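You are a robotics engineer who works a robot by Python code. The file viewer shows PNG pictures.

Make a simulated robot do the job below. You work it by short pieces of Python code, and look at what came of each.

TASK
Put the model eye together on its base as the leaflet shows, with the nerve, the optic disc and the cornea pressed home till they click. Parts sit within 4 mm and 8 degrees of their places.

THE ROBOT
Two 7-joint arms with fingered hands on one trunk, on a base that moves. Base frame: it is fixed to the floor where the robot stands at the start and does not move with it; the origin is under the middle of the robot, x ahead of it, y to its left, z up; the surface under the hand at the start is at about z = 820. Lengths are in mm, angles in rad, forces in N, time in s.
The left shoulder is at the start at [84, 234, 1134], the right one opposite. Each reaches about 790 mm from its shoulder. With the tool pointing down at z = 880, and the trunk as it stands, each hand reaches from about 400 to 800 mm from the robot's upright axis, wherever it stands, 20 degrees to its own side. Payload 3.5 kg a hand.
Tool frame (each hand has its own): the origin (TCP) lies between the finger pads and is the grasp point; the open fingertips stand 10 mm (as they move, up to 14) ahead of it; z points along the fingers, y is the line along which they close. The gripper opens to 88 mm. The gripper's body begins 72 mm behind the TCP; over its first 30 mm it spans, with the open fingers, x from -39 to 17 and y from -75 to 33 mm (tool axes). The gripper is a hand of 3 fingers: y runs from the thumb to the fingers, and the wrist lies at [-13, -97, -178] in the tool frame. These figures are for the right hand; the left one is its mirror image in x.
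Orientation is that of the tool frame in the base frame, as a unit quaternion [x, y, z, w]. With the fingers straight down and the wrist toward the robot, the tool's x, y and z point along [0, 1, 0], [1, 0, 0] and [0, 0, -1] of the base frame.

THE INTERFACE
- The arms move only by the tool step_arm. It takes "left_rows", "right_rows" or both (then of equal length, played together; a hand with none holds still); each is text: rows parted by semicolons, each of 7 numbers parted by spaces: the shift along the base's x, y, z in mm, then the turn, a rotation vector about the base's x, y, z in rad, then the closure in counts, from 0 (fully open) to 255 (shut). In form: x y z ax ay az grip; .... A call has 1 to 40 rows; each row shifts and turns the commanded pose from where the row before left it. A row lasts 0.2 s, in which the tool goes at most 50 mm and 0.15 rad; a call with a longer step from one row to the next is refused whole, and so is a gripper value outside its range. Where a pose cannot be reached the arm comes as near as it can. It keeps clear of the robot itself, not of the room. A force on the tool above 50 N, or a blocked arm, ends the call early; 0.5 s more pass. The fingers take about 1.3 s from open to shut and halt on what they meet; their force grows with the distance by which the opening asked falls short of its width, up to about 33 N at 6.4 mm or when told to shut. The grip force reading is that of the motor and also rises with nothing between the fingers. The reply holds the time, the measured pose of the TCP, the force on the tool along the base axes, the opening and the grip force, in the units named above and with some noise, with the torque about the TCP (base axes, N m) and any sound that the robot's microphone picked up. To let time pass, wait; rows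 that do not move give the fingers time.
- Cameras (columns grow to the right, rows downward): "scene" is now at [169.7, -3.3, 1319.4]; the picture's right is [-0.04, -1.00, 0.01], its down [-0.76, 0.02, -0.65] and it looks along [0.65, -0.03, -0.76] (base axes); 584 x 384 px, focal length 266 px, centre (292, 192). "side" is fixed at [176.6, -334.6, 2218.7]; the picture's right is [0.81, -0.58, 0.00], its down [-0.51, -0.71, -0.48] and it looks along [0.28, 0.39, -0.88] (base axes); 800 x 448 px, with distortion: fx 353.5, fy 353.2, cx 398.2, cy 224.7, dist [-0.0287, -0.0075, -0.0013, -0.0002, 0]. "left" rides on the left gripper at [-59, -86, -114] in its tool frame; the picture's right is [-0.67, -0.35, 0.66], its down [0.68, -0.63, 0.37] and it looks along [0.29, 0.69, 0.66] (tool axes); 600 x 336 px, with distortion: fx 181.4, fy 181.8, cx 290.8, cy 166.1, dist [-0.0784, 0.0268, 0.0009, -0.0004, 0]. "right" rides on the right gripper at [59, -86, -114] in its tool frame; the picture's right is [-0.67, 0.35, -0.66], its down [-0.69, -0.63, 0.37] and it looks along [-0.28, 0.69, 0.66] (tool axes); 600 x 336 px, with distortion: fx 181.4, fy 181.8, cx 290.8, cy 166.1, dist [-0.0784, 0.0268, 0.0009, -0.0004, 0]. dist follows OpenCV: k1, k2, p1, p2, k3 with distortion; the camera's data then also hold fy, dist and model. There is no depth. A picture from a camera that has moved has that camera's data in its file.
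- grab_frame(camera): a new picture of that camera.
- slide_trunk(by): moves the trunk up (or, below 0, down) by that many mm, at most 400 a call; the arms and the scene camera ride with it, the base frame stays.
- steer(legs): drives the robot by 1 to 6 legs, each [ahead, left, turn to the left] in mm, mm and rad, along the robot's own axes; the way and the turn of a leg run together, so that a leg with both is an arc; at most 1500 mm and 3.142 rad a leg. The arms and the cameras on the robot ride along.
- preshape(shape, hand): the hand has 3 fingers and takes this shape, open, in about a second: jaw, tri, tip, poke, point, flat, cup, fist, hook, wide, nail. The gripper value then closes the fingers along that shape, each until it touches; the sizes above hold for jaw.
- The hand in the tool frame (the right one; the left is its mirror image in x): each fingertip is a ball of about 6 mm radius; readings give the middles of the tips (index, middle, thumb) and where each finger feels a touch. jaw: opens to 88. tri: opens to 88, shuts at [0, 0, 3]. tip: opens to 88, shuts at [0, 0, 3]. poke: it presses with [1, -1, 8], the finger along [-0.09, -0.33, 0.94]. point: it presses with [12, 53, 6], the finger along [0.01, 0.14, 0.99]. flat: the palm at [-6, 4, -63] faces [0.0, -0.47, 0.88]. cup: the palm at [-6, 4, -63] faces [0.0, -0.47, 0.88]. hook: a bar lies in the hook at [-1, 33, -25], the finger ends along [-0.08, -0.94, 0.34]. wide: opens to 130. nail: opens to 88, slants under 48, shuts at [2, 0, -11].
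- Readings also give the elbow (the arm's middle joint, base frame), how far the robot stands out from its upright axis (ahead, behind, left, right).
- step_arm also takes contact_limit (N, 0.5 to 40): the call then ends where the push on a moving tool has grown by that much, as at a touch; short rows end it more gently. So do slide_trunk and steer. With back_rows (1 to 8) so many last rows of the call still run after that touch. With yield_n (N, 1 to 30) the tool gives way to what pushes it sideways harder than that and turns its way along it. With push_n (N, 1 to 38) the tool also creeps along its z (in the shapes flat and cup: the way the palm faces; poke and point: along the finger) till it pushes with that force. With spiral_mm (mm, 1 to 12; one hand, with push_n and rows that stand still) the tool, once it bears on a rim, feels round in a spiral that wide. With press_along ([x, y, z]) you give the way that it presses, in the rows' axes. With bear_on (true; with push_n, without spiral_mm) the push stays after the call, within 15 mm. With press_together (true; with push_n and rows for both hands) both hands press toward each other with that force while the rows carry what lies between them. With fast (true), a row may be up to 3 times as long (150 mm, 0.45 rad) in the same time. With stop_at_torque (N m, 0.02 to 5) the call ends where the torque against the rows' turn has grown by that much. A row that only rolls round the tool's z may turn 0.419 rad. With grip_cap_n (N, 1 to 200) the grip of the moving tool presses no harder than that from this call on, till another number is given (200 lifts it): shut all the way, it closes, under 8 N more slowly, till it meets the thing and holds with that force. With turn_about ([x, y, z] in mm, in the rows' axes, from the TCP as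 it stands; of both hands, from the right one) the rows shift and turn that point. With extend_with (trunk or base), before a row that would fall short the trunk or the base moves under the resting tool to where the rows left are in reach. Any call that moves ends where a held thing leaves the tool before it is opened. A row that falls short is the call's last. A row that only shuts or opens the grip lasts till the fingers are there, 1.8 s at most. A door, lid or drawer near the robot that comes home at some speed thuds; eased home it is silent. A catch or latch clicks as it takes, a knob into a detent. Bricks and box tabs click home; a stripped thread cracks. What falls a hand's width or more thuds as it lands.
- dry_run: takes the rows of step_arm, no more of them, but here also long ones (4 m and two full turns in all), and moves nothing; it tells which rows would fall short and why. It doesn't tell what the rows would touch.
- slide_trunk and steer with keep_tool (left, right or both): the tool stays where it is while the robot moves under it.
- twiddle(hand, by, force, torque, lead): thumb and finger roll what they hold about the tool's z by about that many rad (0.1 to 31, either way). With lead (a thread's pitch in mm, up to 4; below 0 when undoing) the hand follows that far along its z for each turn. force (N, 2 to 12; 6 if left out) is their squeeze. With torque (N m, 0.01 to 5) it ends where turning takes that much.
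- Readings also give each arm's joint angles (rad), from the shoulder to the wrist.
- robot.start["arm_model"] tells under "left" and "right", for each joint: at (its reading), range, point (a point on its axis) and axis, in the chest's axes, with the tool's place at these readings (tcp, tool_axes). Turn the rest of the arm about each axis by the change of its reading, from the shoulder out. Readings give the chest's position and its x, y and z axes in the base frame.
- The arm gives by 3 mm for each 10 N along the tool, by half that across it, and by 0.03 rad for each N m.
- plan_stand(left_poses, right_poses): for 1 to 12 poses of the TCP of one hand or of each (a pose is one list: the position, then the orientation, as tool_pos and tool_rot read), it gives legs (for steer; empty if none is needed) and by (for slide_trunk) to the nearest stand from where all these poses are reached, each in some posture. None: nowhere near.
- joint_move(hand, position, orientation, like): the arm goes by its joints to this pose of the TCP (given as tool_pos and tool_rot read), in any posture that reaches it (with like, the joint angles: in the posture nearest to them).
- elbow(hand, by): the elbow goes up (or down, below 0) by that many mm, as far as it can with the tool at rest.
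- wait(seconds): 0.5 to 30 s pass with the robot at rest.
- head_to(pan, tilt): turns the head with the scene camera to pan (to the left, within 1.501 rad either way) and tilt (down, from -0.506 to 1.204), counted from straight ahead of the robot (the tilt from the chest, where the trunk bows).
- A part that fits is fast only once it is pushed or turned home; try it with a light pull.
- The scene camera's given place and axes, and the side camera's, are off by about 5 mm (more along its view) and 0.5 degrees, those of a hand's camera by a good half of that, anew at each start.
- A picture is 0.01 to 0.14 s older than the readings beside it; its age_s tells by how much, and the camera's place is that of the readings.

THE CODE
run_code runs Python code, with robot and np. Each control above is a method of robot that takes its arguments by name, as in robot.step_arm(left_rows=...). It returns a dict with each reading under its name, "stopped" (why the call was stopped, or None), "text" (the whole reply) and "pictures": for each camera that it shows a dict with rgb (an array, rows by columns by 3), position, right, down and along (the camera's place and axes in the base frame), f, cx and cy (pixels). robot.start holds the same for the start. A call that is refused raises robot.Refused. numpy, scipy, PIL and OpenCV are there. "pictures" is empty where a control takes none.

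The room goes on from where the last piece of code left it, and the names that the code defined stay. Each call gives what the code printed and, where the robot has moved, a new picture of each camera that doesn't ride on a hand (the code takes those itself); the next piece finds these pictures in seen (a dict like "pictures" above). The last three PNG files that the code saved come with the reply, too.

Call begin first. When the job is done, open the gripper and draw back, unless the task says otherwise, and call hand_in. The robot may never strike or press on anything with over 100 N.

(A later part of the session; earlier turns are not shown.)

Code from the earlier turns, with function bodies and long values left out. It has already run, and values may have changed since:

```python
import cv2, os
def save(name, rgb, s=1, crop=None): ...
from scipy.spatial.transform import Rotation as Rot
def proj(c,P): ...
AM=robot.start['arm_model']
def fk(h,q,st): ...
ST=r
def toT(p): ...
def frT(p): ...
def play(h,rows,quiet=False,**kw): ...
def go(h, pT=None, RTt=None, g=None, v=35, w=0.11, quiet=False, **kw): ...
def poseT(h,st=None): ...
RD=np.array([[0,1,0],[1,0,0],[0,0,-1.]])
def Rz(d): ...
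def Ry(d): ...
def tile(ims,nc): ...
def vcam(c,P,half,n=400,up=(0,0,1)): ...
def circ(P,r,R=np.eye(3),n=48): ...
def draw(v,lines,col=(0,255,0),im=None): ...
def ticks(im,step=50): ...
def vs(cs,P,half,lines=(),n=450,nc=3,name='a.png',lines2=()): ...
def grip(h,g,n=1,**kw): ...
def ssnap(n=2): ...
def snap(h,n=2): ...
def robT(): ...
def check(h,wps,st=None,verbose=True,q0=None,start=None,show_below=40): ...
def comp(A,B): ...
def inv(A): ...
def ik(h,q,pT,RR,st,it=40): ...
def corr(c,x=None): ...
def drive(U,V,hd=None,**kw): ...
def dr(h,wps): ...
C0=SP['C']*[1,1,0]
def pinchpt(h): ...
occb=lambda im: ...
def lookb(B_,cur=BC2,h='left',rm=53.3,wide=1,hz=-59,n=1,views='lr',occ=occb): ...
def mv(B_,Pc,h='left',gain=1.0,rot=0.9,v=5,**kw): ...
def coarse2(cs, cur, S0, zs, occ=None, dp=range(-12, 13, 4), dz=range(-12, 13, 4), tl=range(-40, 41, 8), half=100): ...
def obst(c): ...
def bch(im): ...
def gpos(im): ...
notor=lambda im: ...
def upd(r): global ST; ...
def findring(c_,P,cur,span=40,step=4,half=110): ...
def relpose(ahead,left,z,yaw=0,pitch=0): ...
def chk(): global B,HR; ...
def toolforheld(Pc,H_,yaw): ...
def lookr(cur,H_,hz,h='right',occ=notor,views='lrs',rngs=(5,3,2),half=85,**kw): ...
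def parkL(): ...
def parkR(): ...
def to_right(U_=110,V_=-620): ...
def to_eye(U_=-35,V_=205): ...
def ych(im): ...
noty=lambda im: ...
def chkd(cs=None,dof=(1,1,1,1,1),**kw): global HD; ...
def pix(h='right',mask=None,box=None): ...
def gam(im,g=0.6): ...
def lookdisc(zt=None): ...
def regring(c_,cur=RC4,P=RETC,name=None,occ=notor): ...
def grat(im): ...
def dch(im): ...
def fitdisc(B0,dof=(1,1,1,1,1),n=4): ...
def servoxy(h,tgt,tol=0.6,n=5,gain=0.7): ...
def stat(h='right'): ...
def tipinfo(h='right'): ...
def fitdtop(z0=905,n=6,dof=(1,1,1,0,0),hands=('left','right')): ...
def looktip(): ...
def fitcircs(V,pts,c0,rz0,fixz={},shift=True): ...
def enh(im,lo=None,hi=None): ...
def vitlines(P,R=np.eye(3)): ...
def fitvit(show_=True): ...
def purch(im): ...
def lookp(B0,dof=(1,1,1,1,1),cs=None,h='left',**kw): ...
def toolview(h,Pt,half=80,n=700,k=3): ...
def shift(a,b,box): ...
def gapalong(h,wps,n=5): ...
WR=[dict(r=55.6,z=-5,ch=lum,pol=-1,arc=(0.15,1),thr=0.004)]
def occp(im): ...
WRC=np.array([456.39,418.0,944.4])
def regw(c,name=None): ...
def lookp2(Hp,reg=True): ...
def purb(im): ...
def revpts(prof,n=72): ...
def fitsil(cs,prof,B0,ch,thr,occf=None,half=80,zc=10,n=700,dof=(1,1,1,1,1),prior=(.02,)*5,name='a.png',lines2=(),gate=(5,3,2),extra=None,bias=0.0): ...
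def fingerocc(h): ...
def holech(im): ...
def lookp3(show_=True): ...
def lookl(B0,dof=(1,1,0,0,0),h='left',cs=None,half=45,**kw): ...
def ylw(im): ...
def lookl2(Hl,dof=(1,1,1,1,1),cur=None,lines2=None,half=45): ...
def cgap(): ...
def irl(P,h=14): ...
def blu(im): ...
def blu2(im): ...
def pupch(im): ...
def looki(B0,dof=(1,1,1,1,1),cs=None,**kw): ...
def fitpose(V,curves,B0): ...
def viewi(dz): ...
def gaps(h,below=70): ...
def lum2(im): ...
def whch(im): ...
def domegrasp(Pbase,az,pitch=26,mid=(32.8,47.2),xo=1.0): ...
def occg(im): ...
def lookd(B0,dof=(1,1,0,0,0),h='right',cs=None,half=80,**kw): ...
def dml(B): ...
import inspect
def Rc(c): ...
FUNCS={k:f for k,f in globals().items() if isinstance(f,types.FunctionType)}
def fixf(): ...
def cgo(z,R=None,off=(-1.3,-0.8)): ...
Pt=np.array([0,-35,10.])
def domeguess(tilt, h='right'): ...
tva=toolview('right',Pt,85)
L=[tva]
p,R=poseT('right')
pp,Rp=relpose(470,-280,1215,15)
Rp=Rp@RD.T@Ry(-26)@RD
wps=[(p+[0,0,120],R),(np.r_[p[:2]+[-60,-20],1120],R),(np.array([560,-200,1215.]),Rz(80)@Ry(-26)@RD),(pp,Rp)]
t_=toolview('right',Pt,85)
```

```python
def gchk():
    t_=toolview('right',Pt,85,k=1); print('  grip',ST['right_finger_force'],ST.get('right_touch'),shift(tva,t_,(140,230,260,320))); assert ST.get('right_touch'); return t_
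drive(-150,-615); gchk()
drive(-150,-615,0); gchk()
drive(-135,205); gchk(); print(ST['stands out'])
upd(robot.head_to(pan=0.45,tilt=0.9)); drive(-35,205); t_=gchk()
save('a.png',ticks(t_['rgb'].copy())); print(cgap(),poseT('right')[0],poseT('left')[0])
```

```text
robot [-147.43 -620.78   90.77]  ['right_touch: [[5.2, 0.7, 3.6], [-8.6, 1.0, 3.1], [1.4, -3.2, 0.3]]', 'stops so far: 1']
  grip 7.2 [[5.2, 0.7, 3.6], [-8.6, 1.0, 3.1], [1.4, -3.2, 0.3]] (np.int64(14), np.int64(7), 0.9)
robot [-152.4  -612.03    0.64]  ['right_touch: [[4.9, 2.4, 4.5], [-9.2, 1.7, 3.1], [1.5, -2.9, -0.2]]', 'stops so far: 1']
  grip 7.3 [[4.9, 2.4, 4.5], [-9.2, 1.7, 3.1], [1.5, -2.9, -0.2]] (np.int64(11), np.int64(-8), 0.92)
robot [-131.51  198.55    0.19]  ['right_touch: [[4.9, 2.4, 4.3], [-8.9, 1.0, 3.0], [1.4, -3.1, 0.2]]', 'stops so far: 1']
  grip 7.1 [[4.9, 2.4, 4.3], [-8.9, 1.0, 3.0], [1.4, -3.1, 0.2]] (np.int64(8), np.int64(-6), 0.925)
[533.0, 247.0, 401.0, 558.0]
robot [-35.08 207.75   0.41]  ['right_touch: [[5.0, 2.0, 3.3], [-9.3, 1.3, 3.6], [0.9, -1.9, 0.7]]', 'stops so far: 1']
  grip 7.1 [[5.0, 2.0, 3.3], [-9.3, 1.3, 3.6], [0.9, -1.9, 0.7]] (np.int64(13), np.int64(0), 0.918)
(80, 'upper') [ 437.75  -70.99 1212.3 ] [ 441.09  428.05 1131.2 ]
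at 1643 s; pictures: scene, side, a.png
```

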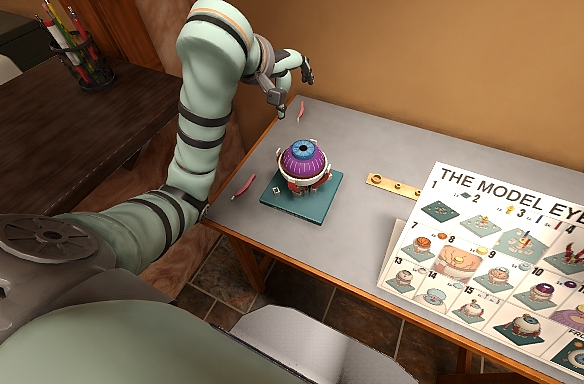

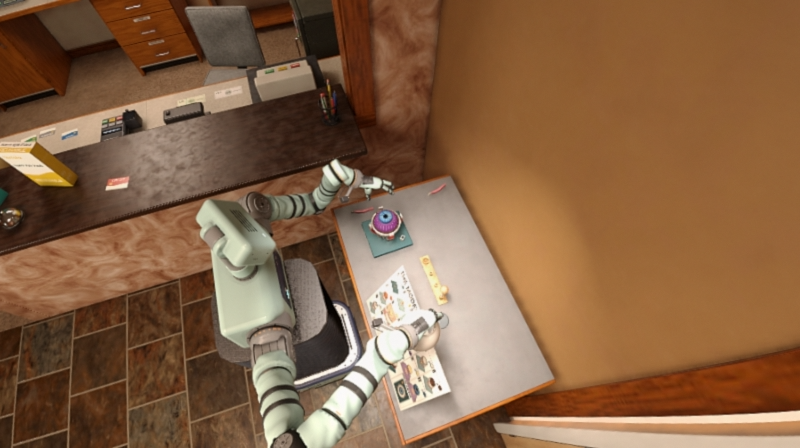

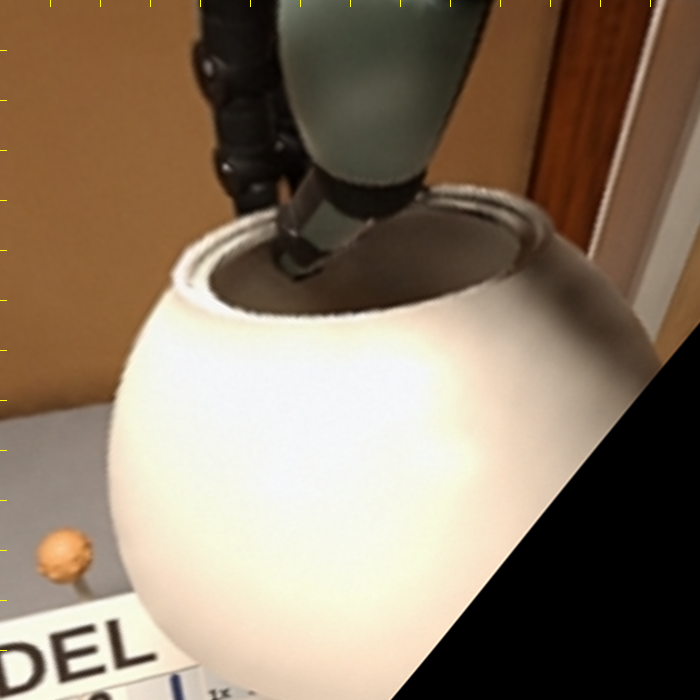

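```python
wl=[(np.array([435,460,1070.]),Rz(-15)@RD),(np.array([450,520,1060.]),Rz(-22)@RD),(np.array([440,550,1030.]),Rz(-25)@RD)]
check('left',wl,show_below=70); dr('left',wl)
AZ=46.6
def RP(pitch): return Rz(AZ)@Ry(-pitch)@RD
pw=C0+Rz(AZ)@[22,0,0]
wr=[(np.array([430,200,1210.]),Rz(35)@Ry(-32)@RD),(np.array([440,340,1160.]),RP(42)),(pw+[0,0,1090],RP(50)),(pw+[0,0,1007],RP(53))]
check('right',wr,show_below=70); dr('right',wr)
```

```text
[ 435.  460. 1070.] ik 0.000 {'counter': (56, 'upper')} elb [ 182.  573. 1022.] q [ 0.6   0.49  0.08  2.11  1.61 -2.49  1.15]
[ 450.  520. 1060.] ik 0.000 {'counter': (51, 'upper'), 'eye': (66, 'finger')} elb [ 176.  578. 1020.] q [ 0.58  0.49  0.27  1.95  1.64 -2.43  0.78]
[ 440.  550. 1030.] ik 0.002 {'counter': (47, 'fore'), 'eye': (56, 'finger')} elb [ 155.  575. 1004.] q [ 0.5   0.45  0.38  1.92  1.62 -2.38  0.56]
every row is in reach
[ 430.  200. 1210.] ik 0.200 {} elb [ 173. -214. 1382.] q [-1.09  2.52  1.42  2.19  0.76 -0.64  1.76]
[ 440.  340. 1160.] ik 0.876 {} elb [ 174. -217. 1377.] q [-1.09  2.52  1.22  2.16 -0.15 -0.41  2.37]
[ 471.  434. 1090.] ik 1.509 {'leaflet': (47, 'finger')} elb [ 174. -220. 1371.] q [-1.09  2.52  1.01  2.22 -0.54 -0.59  2.74]
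[ 471.  434. 1007.] ik 1.651 {'leaflet': (39, 'finger')} elb [ 174. -221. 1370.] q [-1.09  2.52  0.97  2.23 -0.6  -0.65  2.81]
right hand would fall short: row 1, 2, 3, 4 (row 1: joint 1, 2 at its end (1 is at the shoulder); short by 46.0 mm and 0.07 rad; another posture of the arm reaches the last pose; with extend_with the robot looks for a place from which the rows are in reach)
at 1643 s; pictures: scene, side
```

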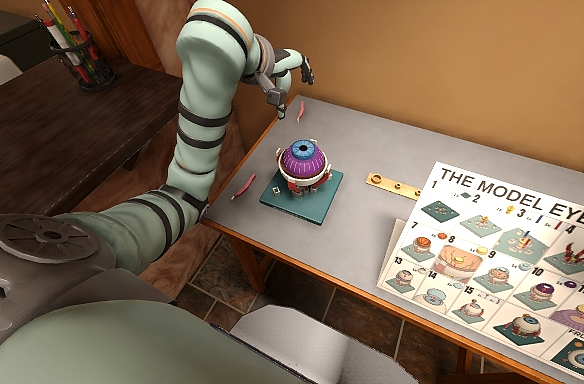

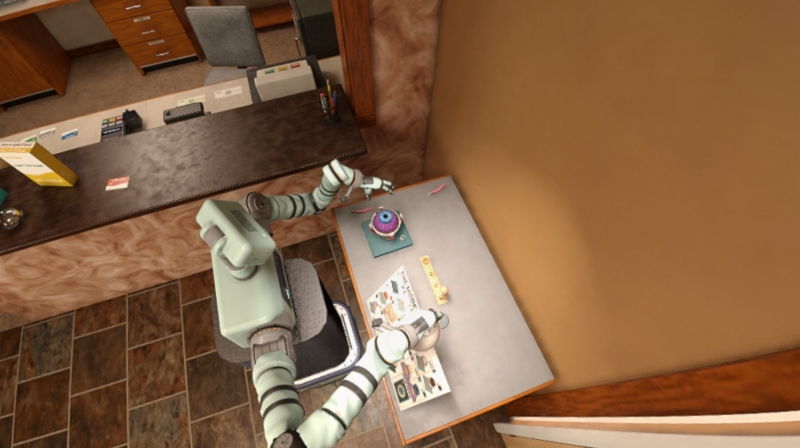

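```python
print(toT(ST['right_elbow']),ST['right_joint angles'])
for i in range(3):
    r=upd(robot.elbow(hand='right',by=-70)); print(toT(ST['right_elbow']),ST['right_joint angles'],poseT('right')[0],r['stopped'],ST.get('right_touch'),gaps('right'))
    assert ST.get('right_touch')
check('right',wr,show_below=70); dr('right',wr)
```

```text
[  41.75 -270.41 1411.6 ] [-0.075, 2.218, 0.213, 2.208, 1.124, -0.433, 1.381]
[  49.64 -299.36 1357.2 ] [-0.806, 2.026, 1.037, 2.166, 1.274, -0.672, 1.189] [ 435.09  -71.15 1212.4 ] None [[5.5, 1.9, 4.8], [-8.8, 0.7, 3.6], [0.5, -1.8, 0.2]] {}
[  50.04 -300.71 1352.7 ] [-0.874, 2.019, 1.115, 2.162, 1.29, -0.688, 1.175] [ 435.51  -70.82 1212.5 ] None [[4.6, 2.5, 4.3], [-8.9, 1.2, 3.1], [1.0, -3.6, -0.9]] {}
[  49.15 -304.41 1354.6 ] [-0.874, 2.019, 1.114, 2.162, 1.288, -0.686, 1.175] [ 435.2   -70.81 1212.4 ] None [[4.2, 2.3, 3.6], [-8.3, 0.3, 3.4], [1.2, -2.4, -0.2]] {}
[ 430.  200. 1210.] ik 0.267 {} elb [ 153. -219. 1395.] q [-0.96  2.48  1.28  2.21  0.69 -0.55  1.83]
[ 440.  340. 1160.] ik 0.940 {} elb [ 155. -222. 1391.] q [-0.96  2.48  1.1   2.24 -0.21 -0.43  2.48]
[ 471.  434. 1090.] ik 1.583 {'leaflet': (63, 'finger')} elb [ 155. -225. 1386.] q [-0.96  2.48  0.89  2.31 -0.53 -0.61  2.78]
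[ 471.  434. 1007.] ik 1.718 {'leaflet': (63, 'finger')} elb [ 155. -225. 1386.] q [-0.96  2.48  0.89  2.31 -0.56 -0.65  2.81]
right hand would fall short: row 1, 2, 3, 4 (row 1: joint 1, 2 at its end (1 is at the shoulder); short by 47.0 mm and 0.052 rad; another posture of the arm reaches the last pose; with extend_with the robot looks for a place from which the rows are in reach)
at 1646 s; pictures: scene, side
```

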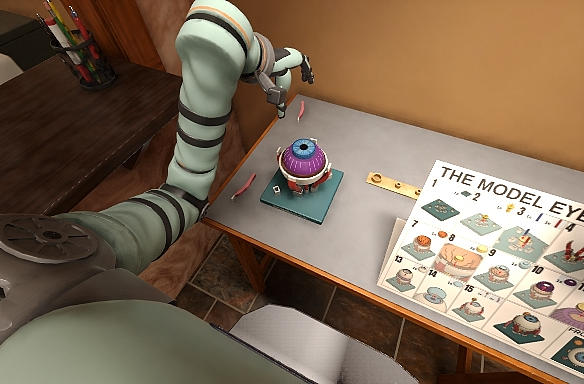

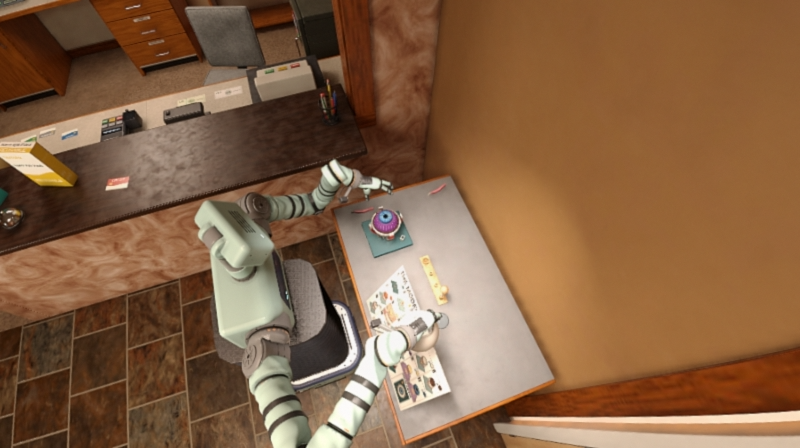

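```python
print([ (j['range']) for j in robot.start['arm_model']['right']['joints']] if 'joints' in robot.start['arm_model']['right'] else robot.start['arm_model']['right'])
q=np.array(ST['right_joint angles']); f_=fk('right',q,ST); print([toT(x).round() for x in f_[2]])
for j2 in (1.3,1.45,1.57,1.7):
    E=[toT(fk('right',np.r_[j1,j2,q[2:]],ST)[2][3]) for j1 in (-1,0,1,2)]; print(j2,np.round(E).tolist())
```

```text
{'at': [1.88897, 1.39033, -1.19206, 1.97205, -2.20784, 1.71252, -2.61625], 'range': [[-1.15192, 2.96706], [-0.40143, 2.56563], [-2.56563, 2.56563], [0.03491, 2.51327], [-2.86234, 2.86234], [-2.86234, 2.86234], [-3.00197, 3.00197]], 'point': [[36.2, -173.0, 0.7], [55.0, -232.7, 25.8], [94.6, -305.3, 62.1], [206.1, -457.9, 159.9], [265.6, -394.1, 199.9], [351.5, -227.4, 251.2], [391.8, -227.4, 213.7]], 'axis': [[-0.001, -0.9553, 0.2955], [0.3158, -0.2807, -0.9064], [0.4378, -0.8044, 0.4016], [-0.6046, 0.0672, 0.7937], [0.4417, 0.8575, 0.2638], [0.0709, 0.7493, -0.6584], [0.7327, 0.0002, -0.6806]], 'slides': [False, False, False, False, False, False, False], 'tcp': [478.1, -214.7, 93.1], 'tool_axes': [[0.0, 1.0, 0.0002], [0.9845, 0.0, 0.1756], [0.1756, 0.0002, -0.9845]]}
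[array([  -7.,   34., 1227.]), array([ -22.,  -31., 1235.]), array([  -9., -114., 1269.]), array([  49., -302., 1351.]), array([ 134., -258., 1353.]), array([ 276., -127., 1332.]), array([ 324., -114., 1307.])]
1.3 [[-133.0, -312.0, 1239.0], [4.0, -330.0, 1171.0], [138.0, -305.0, 1244.0], [146.0, -259.0, 1392.0]]
1.45 [[-97.0, -323.0, 1264.0], [7.0, -335.0, 1216.0], [105.0, -315.0, 1273.0], [107.0, -281.0, 1383.0]]
1.57 [[-66.0, -327.0, 1283.0], [9.0, -334.0, 1252.0], [77.0, -319.0, 1295.0], [75.0, -295.0, 1374.0]]
1.7 [[-32.0, -326.0, 1303.0], [11.0, -329.0, 1291.0], [46.0, -319.0, 1319.0], [39.0, -306.0, 1362.0]]
at 1646 s; pictures: none, as the robot has not moved
```

```python
def selfmotion(h,q,p,R,n=60,step=0.05,sign=-1):
    q,e=ik(h,q,p,R,ST); out=[]; prev=None; rg=np.array(AM[h]['range'])
    for i in range(n):
        P,Rr,pts,axs=fk(h,q,ST); J=np.vstack([np.cross(axs,P-pts).T/200,axs.T]); nv=np.linalg.svd(J)[2][-1]
        if prev is None:
            dz=fk(h,q+1e-3*nv,ST)[2][3][2]-pts[3][2]
            if dz*sign<0: nv=-nv
        elif nv@prev<0: nv=-nv
        prev=nv; q2=q+step*nv
        if (q2<rg[:,0]+0.05).any() or (q2>rg[:,1]-0.05).any(): break
        q,e=ik(h,q2,p,R,ST); out.append((q.copy(),toT(fk(h,q,ST)[2][3])))
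    return out
p,R=poseT('right'); q0=np.array(ST['right_joint angles'])
for dV in (-30,-50,-70,-90,-110,-140):
    o=check('right',[(p+[0,dV,0],R)],verbose=False); q=o[-1][2]
    S=selfmotion('right',q,p+[0,dV,0],R,n=120)
    print(dV,'start',q[:3],'->',[ (s[0][:2].round(2).tolist(),int(s[1][2])) for s in S[::12]+S[-1:]])
```

```text
-30 start [-0.88  1.95  1.1 ] -> [([-0.92, 1.96], 1341), ([-1.1, 1.96], 1340)]
-50 start [-0.88  1.91  1.1 ] -> [([-0.85, 1.92], 1335), ([-0.42, 1.92], 1334), ([0.01, 1.89], 1326), ([0.29, 1.6], 1248), ([0.42, 1.24], 1156), ([0.55, 0.89], 1086), ([0.7, 0.57], 1052), ([0.86, 0.32], 1054), ([0.86, 0.32], 1054)]
-70 start [-0.89  1.88  1.09] -> [([-0.86, 1.89], 1329), ([-0.42, 1.87], 1321), ([0.01, 1.76], 1290), ([0.28, 1.43], 1201), ([0.44, 1.08], 1119), ([0.6, 0.75], 1067), ([0.77, 0.47], 1052), ([0.86, 0.35], 1057)]
-90 start [-0.9   1.85  1.09] -> [([-0.87, 1.86], 1324), ([-0.42, 1.82], 1309), ([0.0, 1.67], 1264), ([0.27, 1.35], 1177), ([0.45, 1.01], 1102), ([0.63, 0.7], 1061), ([0.81, 0.44], 1056), ([0.86, 0.38], 1060)]
-110 start [-0.9   1.82  1.08] -> [([-0.87, 1.83], 1320), ([-0.42, 1.78], 1300), ([-0.01, 1.6], 1246), ([0.26, 1.29], 1161), ([0.46, 0.97], 1094), ([0.65, 0.67], 1060), ([0.83, 0.44], 1062), ([0.86, 0.41], 1064)]
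-140 start [-0.9   1.8   1.07] -> [([-0.87, 1.8], 1314), ([-0.42, 1.74], 1288), ([-0.02, 1.54], 1228), ([0.26, 1.24], 1147), ([0.47, 0.93], 1088), ([0.68, 0.66], 1063), ([0.87, 0.46], 1071), ([0.88, 0.45], 1072)]
at 1646 s; pictures: none, as the robot has not moved
```

```python
go('right',p+[0,-90,0],R,v=18,quiet=True)
for i in range(3):
    r=upd(robot.elbow(hand='right',by=-65)); print(toT(ST['right_elbow']),ST['right_joint angles'],poseT('right')[0],r['stopped'],ST.get('right_touch'),gaps('right'))
    assert ST.get('right_touch')
check('right',wr,show_below=70); dr('right',wr)
```

```text
[  28.06 -329.8  1254.5 ] [0.033, 1.642, 0.358, 2.053, 1.67, -0.901, 0.63] [ 437.8  -161.46 1213.5 ] None [[5.3, 1.3, 4.0], [-9.2, 1.0, 3.2], [0.6, -2.3, 0.1]] {}
[  55.05 -326.96 1189.  ] [0.239, 1.389, 0.323, 2.07, 1.651, -1.215, 0.661] [ 437.59 -161.1  1214.1 ] None [[4.5, 0.6, 3.4], [-9.4, 1.3, 3.3], [0.5, -3.2, 0.0]] {}
[  95.89 -304.2  1130.9 ] [0.382, 1.134, 0.379, 2.079, 1.658, -1.548, 0.688] [ 437.2  -162.26 1213.5 ] None [[5.7, 1.8, 2.6], [-8.9, 1.4, 3.0], [1.3, -3.0, -0.4]] {}
[ 430.  200. 1210.] ik 0.000 {} elb [ 275. -140. 1136.] q [ 1.08  0.61 -0.54  2.23  1.13 -1.69  1.26]
[ 440.  340. 1160.] ik 0.000 {} elb [ 272.  -54. 1087.] q [ 1.04  0.31 -0.76  1.95  0.61 -1.18  1.01]
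[ 471.  434. 1090.] ik 0.000 {} elb [ 242.   22. 1051.] q [ 0.96  0.03 -0.87  1.51  0.06 -0.72  1.  ]
[ 471.  434. 1007.] ik 0.000 {'leaflet': (55, 'fore'), 'mE': (56, 'finger'), 'mN': (53, 'finger'), 'mW': (53, 'finger'), 'mS': (56, 'finger'), 'eye': (5, 'finger')} elb [ 195.   32. 1006.] q [ 0.75 -0.06 -0.84  1.34 -0.36 -0.4   1.03]
every row is in reach
at 1652 s; pictures: scene, side
```

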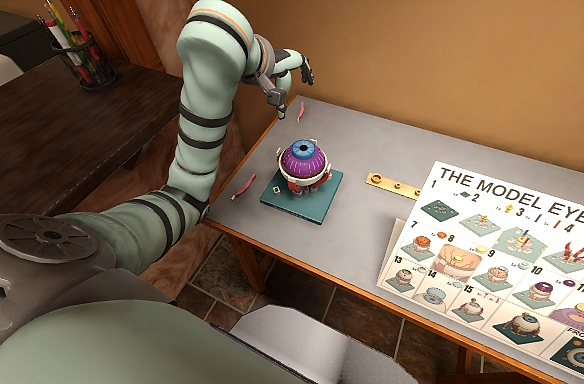

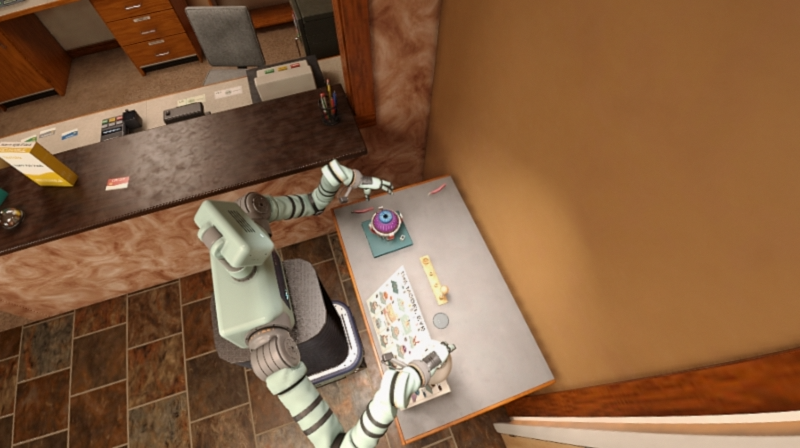

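```python
for w_ in wl:
    r=go('left',*w_,v=20,w=0.07,quiet=True); print(cgap(),toT(ST['left_elbow'])); assert cgap()[0]>25 and not r['stopped']
gapalong('right',wr)
for w_ in wr[:3]:
    r=go('right',*w_,v=18,w=0.05,quiet=True); print(poseT('right')[0],toT(ST['right_elbow']),ST.get('right_touch'),gaps('right'),cgap()); assert not r['stopped']
cl=snap('left',3); cr=snap('right',3); s=ssnap(3)
B0=domeguess(14); print(B0[0]-C0,B0[1][:,2])
vs([cl,cr,s],B0[0]+[0,0,-10],120,lines=dml(B0),n=600,nc=3)
save('b.png',cl['rgb'])
```

```text
(43, 'upper') [ 181.33  585.62 1030.9 ]
(33, 'upper') [ 169.5   595.38 1027.4 ]
(38, 'upper') [ 151.72  593.8  1009.4 ]
min gap (66, 'finger', 'finger', [471.0, 434.0, 1040.0])
[ 429.31  198.9  1207.4 ] [ 274.27 -142.77 1132.4 ] [[4.5, 2.8, 2.6], [-9.2, 0.9, 2.7], [1.0, -2.6, -0.2]] {} (35, 'upper')
[ 437.78  341.19 1160.5 ] [ 270.26  -49.09 1082.2 ] [[4.7, 2.9, 3.0], [-9.5, 0.4, 2.7], [0.9, -2.3, -0.1]] {} (36, 'fore')
[ 472.86  433.44 1090.1 ] [ 244.76   18.04 1054.4 ] [[5.1, 2.6, 3.1], [-8.4, 1.4, 2.4], [1.5, -2.3, 0.5]] {} (36, 'upper')
[   1.64   -2.11 1036.89] [-0.12 -0.13  0.98]
at 1665 s; pictures: scene, side, a.png, b.png
```

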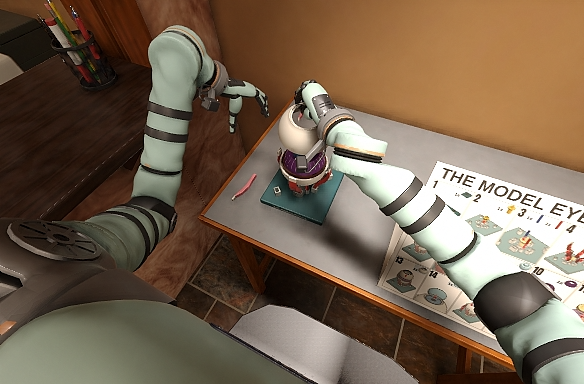

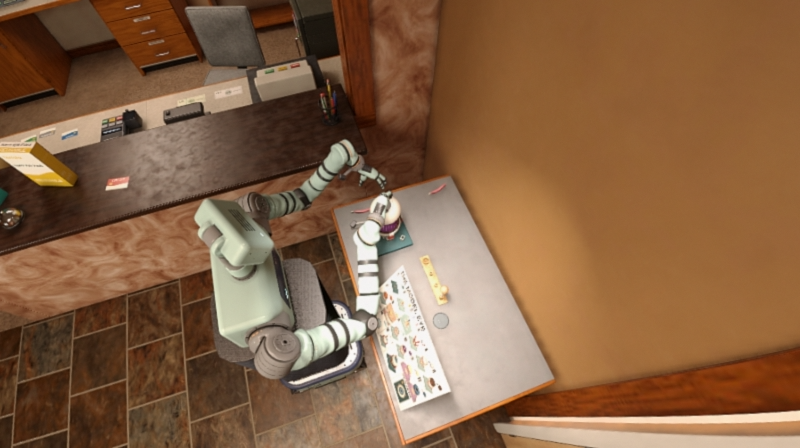

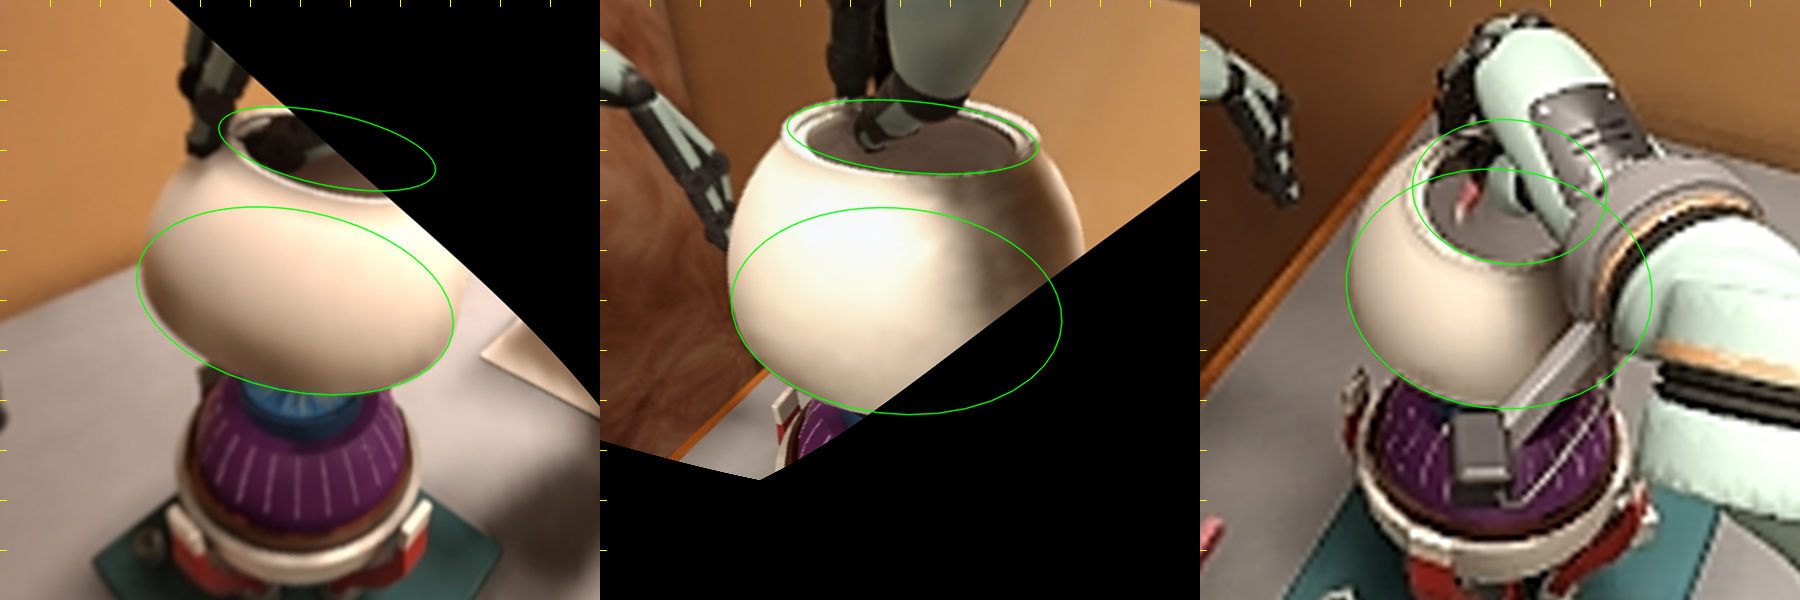

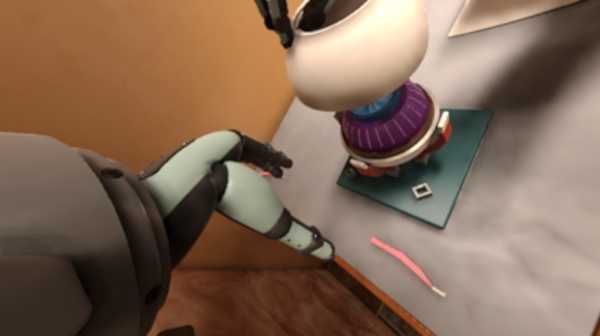

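```python
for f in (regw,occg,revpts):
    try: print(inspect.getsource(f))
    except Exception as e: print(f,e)
p,R=poseT('right')
go('right',p+[0,0,-40],R,v=8,quiet=True); stat('right')
cl=snap('left',4); cr=snap('right',4); s=ssnap(4)
B0=domeguess(11); print(B0[0]-C0,B0[1][:,2])
wl_=[circ(np.r_[WRC,939.4],60.7),circ(np.r_[WRC,946.3],55.2)]
vs([cl,cr,s],C0+[0,0,985],100,lines=dml(B0),lines2=wl_,n=650,nc=3)
```

```text
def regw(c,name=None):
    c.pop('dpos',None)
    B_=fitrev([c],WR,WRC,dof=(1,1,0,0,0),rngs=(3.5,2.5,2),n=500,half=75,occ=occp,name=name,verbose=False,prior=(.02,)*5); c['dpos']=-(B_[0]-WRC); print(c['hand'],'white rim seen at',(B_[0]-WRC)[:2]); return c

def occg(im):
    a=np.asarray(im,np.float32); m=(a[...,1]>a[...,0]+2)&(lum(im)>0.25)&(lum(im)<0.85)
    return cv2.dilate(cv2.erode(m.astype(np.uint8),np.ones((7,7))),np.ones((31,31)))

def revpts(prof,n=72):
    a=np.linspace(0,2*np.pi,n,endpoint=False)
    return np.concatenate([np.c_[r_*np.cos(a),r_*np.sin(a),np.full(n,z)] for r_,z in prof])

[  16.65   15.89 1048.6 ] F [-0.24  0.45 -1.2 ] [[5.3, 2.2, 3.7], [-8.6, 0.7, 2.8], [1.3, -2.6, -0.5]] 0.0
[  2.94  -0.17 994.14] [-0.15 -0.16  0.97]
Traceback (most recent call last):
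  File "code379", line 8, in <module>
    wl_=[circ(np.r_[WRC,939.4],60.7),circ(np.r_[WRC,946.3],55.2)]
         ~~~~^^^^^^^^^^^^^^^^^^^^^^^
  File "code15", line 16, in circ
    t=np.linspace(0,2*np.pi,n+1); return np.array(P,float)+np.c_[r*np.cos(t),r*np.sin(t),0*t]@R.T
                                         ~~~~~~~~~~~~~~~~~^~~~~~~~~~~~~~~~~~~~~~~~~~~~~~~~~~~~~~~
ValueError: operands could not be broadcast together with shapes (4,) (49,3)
at 1667 s; pictures: scene, side
```

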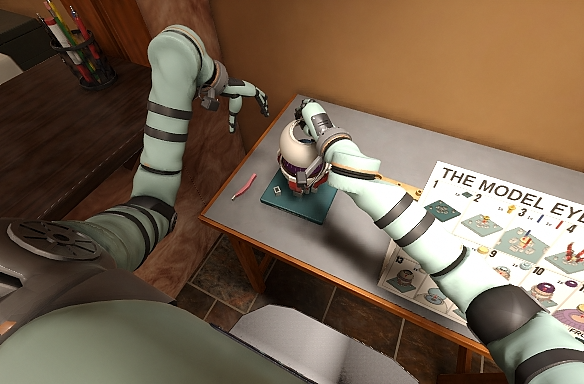

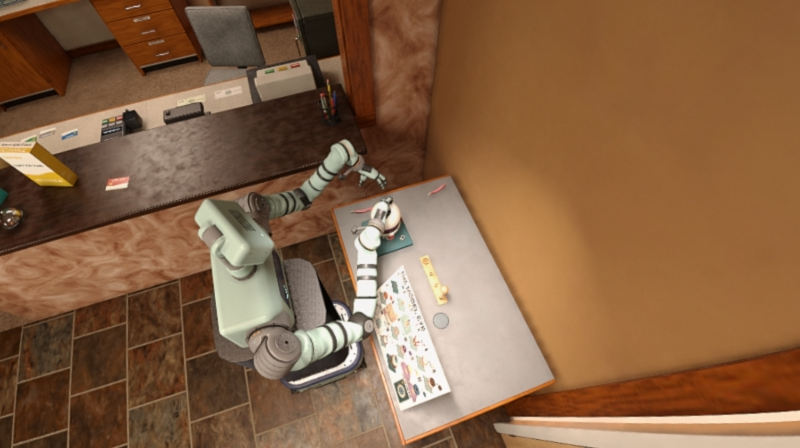

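```python
print(WRC,WR)
WC=np.r_[WRC[:2],0]
wl_=[circ(WC+[0,0,939.4],60.7),circ(WC+[0,0,946.3],55.2)]
vs([cl,cr,s],C0+[0,0,985],100,lines=dml(B0),lines2=wl_,n=650,nc=3)
```

```text
[456.39 418.   944.4 ] [{'r': 56.3, 'z': -5, 'ch': <function lum at 0x7f95e12940e0>, 'pol': -1, 'arc': (0.15, 1), 'thr': 0.004}]
at 1667 s; pictures: a.png
```

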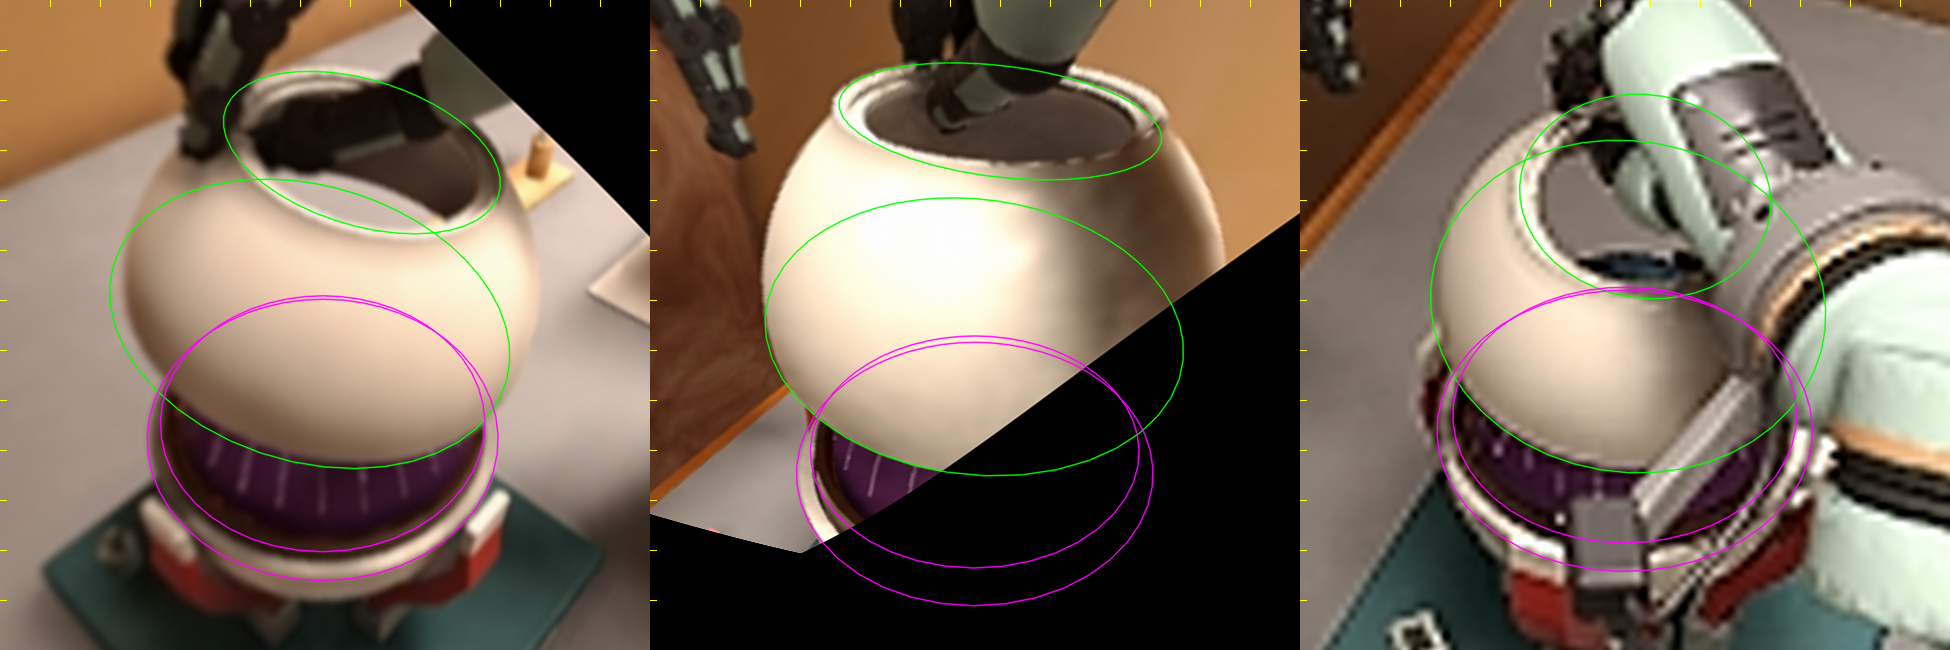

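```python
from scipy.ndimage import map_coordinates
from scipy.spatial import ConvexHull
from scipy.optimize import least_squares
DPR=[(np.sqrt(60.6**2-h_**2),h_) for h_ in np.linspace(0,46,24)]
DM=revpts(DPR,120)
def hullpts(v,B,step=7):
    P=B[0]+DM@B[1].T; uv=proj(v,P); H=ConvexHull(uv); idx=H.vertices; pts=[];nr=[];Ms=[]
    for a,b in zip(idx,np.roll(idx,-1)):
        if DM[a,2]>45 and DM[b,2]>45: continue
        d=uv[b]-uv[a]; L_=np.linalg.norm(d); n_=np.array([d[1],-d[0]])/L_
        if n_@(uv[a]-uv.mean(0))<0: n_=-n_
        pts.append(uv[a]); nr.append(n_); Ms.append(DM[a])
    return np.array(pts),np.array(nr),np.array(Ms)
def lippts(v,B):
    a=np.linspace(0,2*np.pi,72,endpoint=False); M=np.c_[29.5*np.cos(a),29.5*np.sin(a),np.full(72,50.)]
    uv=proj(v,B[0]+M@B[1].T); t=np.roll(uv,-1,0)-np.roll(uv,1,0); n_=np.c_[t[:,1],-t[:,0]]; n_/=np.linalg.norm(n_,axis=1)[:,None]
    n_*=np.sign(((uv-uv.mean(0))*n_).sum(1))[:,None]
    rad=M[:,:2]/29.5; o=(v['position']-B[0])@B[1]; k=np.abs(rad@o[:2])/np.linalg.norm(o[:2])<0.55
    return uv[k],n_[k],M[k]
def edgefind(v,uv,nr,rng,pol=0,thr=1.2):
    if 'lab' not in v:
        v['lab']=cv2.GaussianBlur(cv2.cvtColor(v['rgb'],cv2.COLOR_RGB2LAB).astype(np.float32),(0,0),1.5)*[1,1.5,1.5]
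        a=v['rgb'].astype(np.float32); bad=(a.sum(-1)==0)|((a[...,1]>=a[...,0]-2)&(a[...,2]<a[...,1]+2)&(a[...,0]>a[...,1]*0.75))
        v['bad']=cv2.dilate(cv2.erode(bad.astype(np.uint8),np.ones((5,5))),np.ones((15,15)))
    t=np.arange(-rng,rng+.1,.5); X=uv[:,None,:]+nr[:,None,:]*t[None,:,None]
    S=np.stack([map_coordinates(v['lab'][...,k],[X[...,1],X[...,0]],order=1,mode='nearest') for k in range(3)],-1)
    G=np.gradient(S,.5,axis=1); g=np.linalg.norm(G,axis=-1) if pol==0 else G[...,0]*pol
    j=(g*np.exp(-0.5*(t/rng)**2)).argmax(1); i=np.arange(len(uv)); e=X[i,j]; n=v['rgb'].shape[0]
    ok=(g[i,j]>thr)&(j>0)&(j<len(t)-1)&(e>3).all(1)&(e<n-4).all(1)
    ok&=v['bad'][np.clip(e[:,1],0,n-1).astype(int),np.clip(e[:,0],0,n-1).astype(int)]==0
    return e,ok
def fitd(cs,B0,wts=None,rngs=(6,4,2.5,2),dof=(1,1,1,1,1),name='a.png',lip=True,extra=()):
    V=[vcam(corr(c),B0[0]+[0,0,12],85,680) for c in cs]; B=B0; wts=wts or [1]*len(cs); dof=np.array(dof,bool)
    def ps(B,x):
        y=np.zeros(5); y[dof]=x; return B[0]+y[:3],Rot.from_rotvec([y[3]/50,y[4]/50,0]).as_matrix()@B[1]
    for rg in rngs:
        D=[]
        for v,w_ in zip(V,wts):
            for fn,pol in ((hullpts,0),(lippts,1))[:2 if lip else 1]:
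                uv,nr,M=fn(v,B); e,ok=edgefind(v,uv,nr,rg*4,pol); D.append((v,M[ok],nr[ok],e[ok],w_))
        def rs(x):
            p,R=ps(B,x); return np.r_[np.concatenate([((proj(v,p+M@R.T)-e)*nr).sum(1)*0.25*w_ for v,M,nr,e,w_ in D if len(M)]),0.1*x]
        s_=least_squares(rs,np.zeros(dof.sum()),loss='cauchy',f_scale=0.6); B=ps(B,s_.x)
    ims=[]
    for v in V:
        im=np.ascontiguousarray(draw(v,wl_,(255,0,255),draw(v,dml(B)[:1]+list(extra),im=v['rgb'].copy())))
        for v2,M,nr,e,w_ in D:
            if v2 is v:
                for q_ in e: cv2.circle(im,(int(q_[0]),int(q_[1])),1,(0,90,255),-1)
        ims.append(ticks(im))
    if name: save(name,tile(ims,len(ims)))
    drep(B); print('   med %.2f'%np.median(np.abs(s_.fun))); return B
def drep(B):
    A=Rz(AZ); c_=A.T@(B[0]-WC); a=A.T@B[1][:,2]; d=-np.array([1,0,0])-a*(-a[0]); d/=np.linalg.norm(d); far=c_+60.6*d
    print('dome centre x,y,h',c_-[0,0,939.4],'tilt(pinch up) %.1f side %.1f'%(-np.degrees(np.arcsin(a[0])),np.degrees(np.arcsin(a[1]))),'far edge',far-[0,0,939.4])
Bd=fitd([cl],(B0[0]+Rz(AZ)@[-5,0,0],B0[1]),name=None)
Bd=fitd([cl,cr,s],Bd,wts=[1,.6,.4])
```

```text
dome centre x,y,h [-2.73 -4.51 56.38] tilt(pinch up) 10.6 side 3.4 far edge [-62.3   -5.17  45.29]
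   med 0.14
dome centre x,y,h [-2.44 -3.11 57.46] tilt(pinch up) 11.0 side 2.4 far edge [-61.93  -3.6   45.92]
   med 0.28
at 1667 s; pictures: none, as the robot has not moved
```

```python
_save=save
def save(name,im):
    im=np.asarray(im)
    if max(im.shape[:2])>1950:
        k=1950/max(im.shape[:2]); im=cv2.resize(im,None,fx=k,fy=k,interpolation=cv2.INTER_AREA)
    _save(name,im)
FUNCS['save']=save
A_=Rz(AZ)
def dmove(B,tgt_far,tilt=None,side=0,v=5,gain=1):
    # move so that the far edge gets to tgt_far (x,y,h) with the given tilt
    p,R=poseT('right'); H=comp(inv((p,R)),B); a=A_.T@B[1][:,2]
    t0=-np.degrees(np.arcsin(a[0])); s0=np.degrees(np.arcsin(a[1]))
    tilt=t0 if tilt is None else tilt; side=s0 if side is None else side
    a1=np.array([-np.sin(np.radians(tilt)),np.sin(np.radians(side)),0]); a1[2]=np.sqrt(1-a1@a1)
    dR=Rot.from_rotvec(np.cross(A_@a,A_@a1)).as_matrix(); d=-np.array([1,0,0])+a1*a1[0]; d/=np.linalg.norm(d)
    c1=WC+[0,0,939.4]+A_@(np.array(tgt_far,float)-60.6*d)
    r=go('right',c1+dR@(p-B[0]),dR@R,v=v,w=0.03,quiet=True,contact_limit=3); 
    return comp(poseT('right'),H)
def lookD(B):
    global cl,cr,s
    cl=snap('left',3); cr=snap('right',3); s=ssnap(3)
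    print('TCP',A_.T@(poseT('right')[0]-WC),'F',A_.T@toT(ST['right_contact_force']),ST.get('right_touch'))
    fitd([cl],B,name=None)
    return fitd([cl,cr,s],B,wts=[1,.6,.4])
B1=dmove(Bd,(-61,0,24),tilt=12.5,side=0.5)
Bd=lookD(B1)
```

```text
TCP [  22.      0.11 1030.  ] F [ 0.05  0.09 -0.5 ] [[4.3, 3.1, 2.4], [-9.1, 0.7, 3.0], [0.6, -1.8, -1.1]]
dome centre x,y,h [-1.17 -1.5  36.46] tilt(pinch up) 12.0 side 1.6 far edge [-60.43  -1.86  23.82]
   med 0.24
dome centre x,y,h [-1.   -0.55 37.87] tilt(pinch up) 12.4 side 1.3 far edge [-60.18  -0.85  24.86]
   med 0.26
at 1669 s; pictures: scene, side, a.png
```

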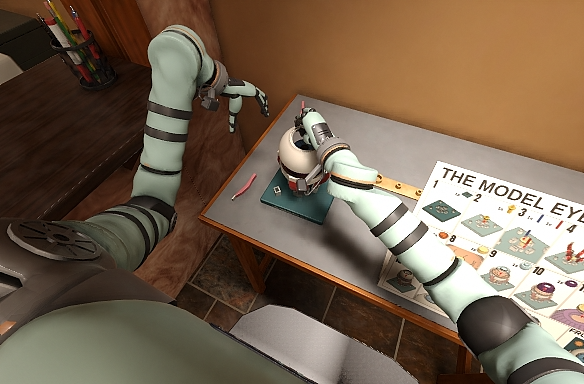

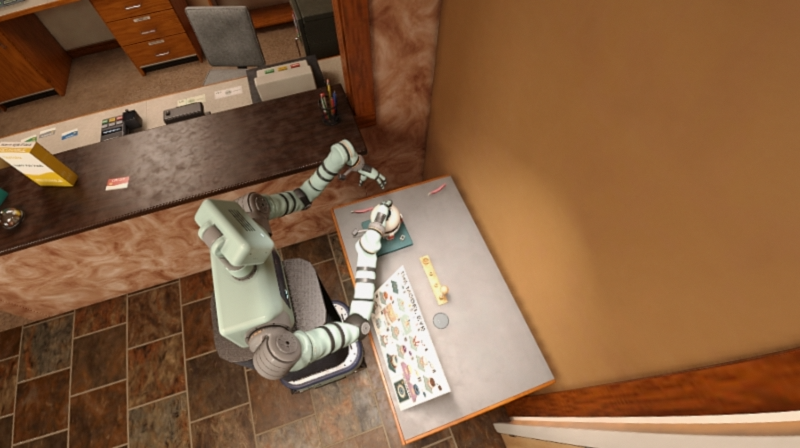

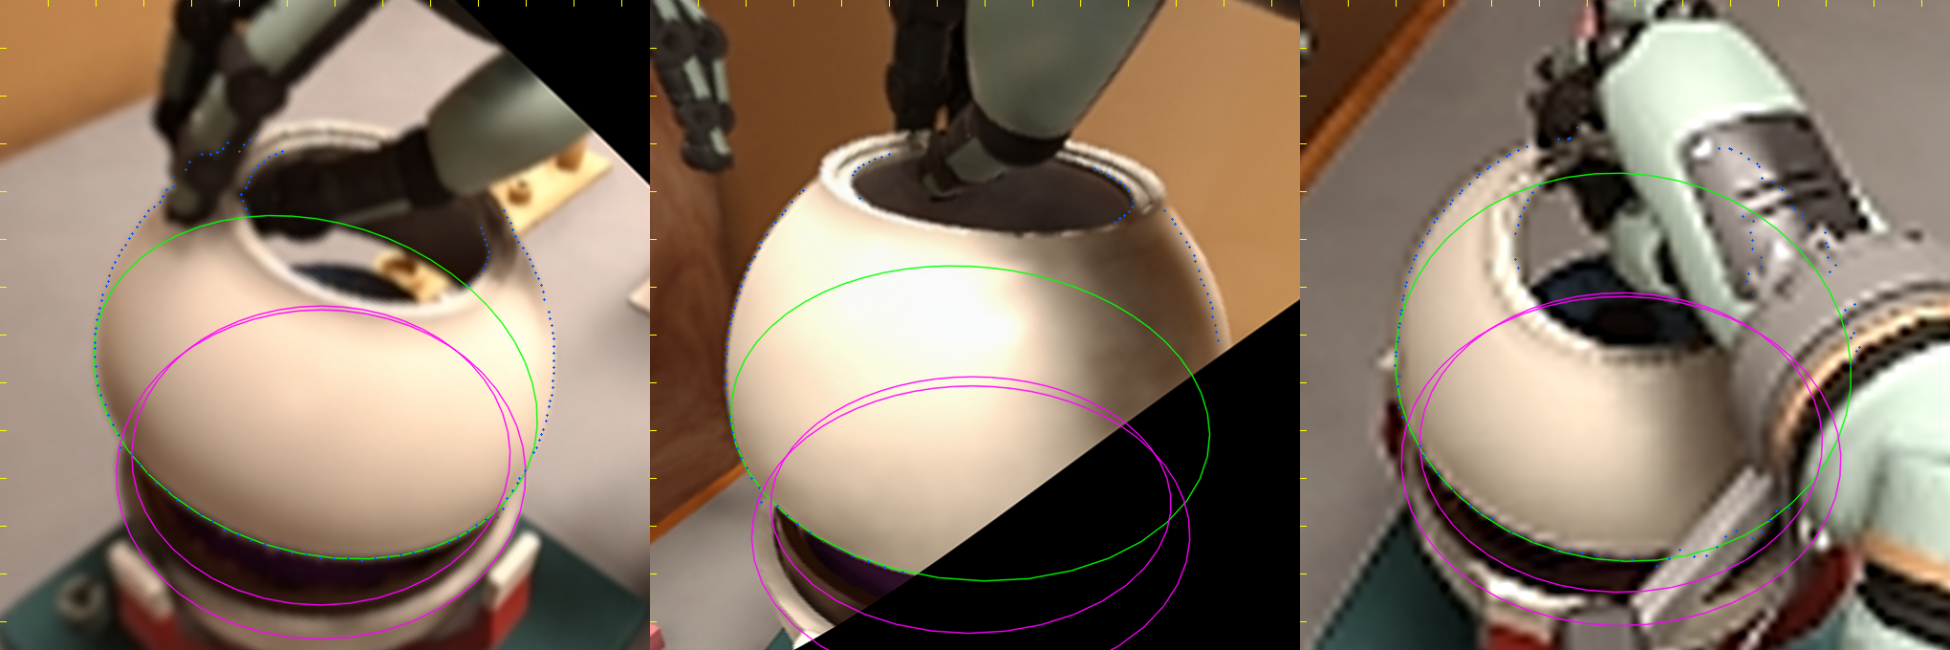

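```python
B1=dmove(Bd,(-60.8,0,17),tilt=12.8,side=0.3,v=3); Bd=lookD(B1)
B1=dmove(Bd,(-60.8,0,9.5),v=3); Bd=lookD(B1)
```

```text
TCP [  20.43   -0.59 1022.6 ] F [ 0.27 -0.73  0.1 ] [[5.0, 1.4, 2.4], [-8.7, 1.1, 3.2], [0.5, -2.0, 0.2]]
dome centre x,y,h [-2.75 -1.74 28.89] tilt(pinch up) 11.6 side 1.6 far edge [-62.12  -2.08  16.71]
   med 0.21
dome centre x,y,h [-2.3  -0.08 30.51] tilt(pinch up) 12.6 side 0.1 far edge [-61.45  -0.1   17.33]
   med 0.22
TCP [  21.18    1.28 1016.4 ] F [ 0.77  0.13 -0.9 ] [[4.8, 2.2, 3.2], [-9.1, 1.1, 3.3], [0.5, -2.2, 0.2]]
dome centre x,y,h [-2.11 -0.3  21.74] tilt(pinch up) 12.4 side 0.4 far edge [-61.3   -0.38   8.71]
   med 0.24
dome centre x,y,h [-1.82  1.27 23.93] tilt(pinch up) 12.6 side -0.5 far edge [-60.95   1.38  10.7 ]
   med 0.27
at 1671 s; pictures: scene, side, a.png
```

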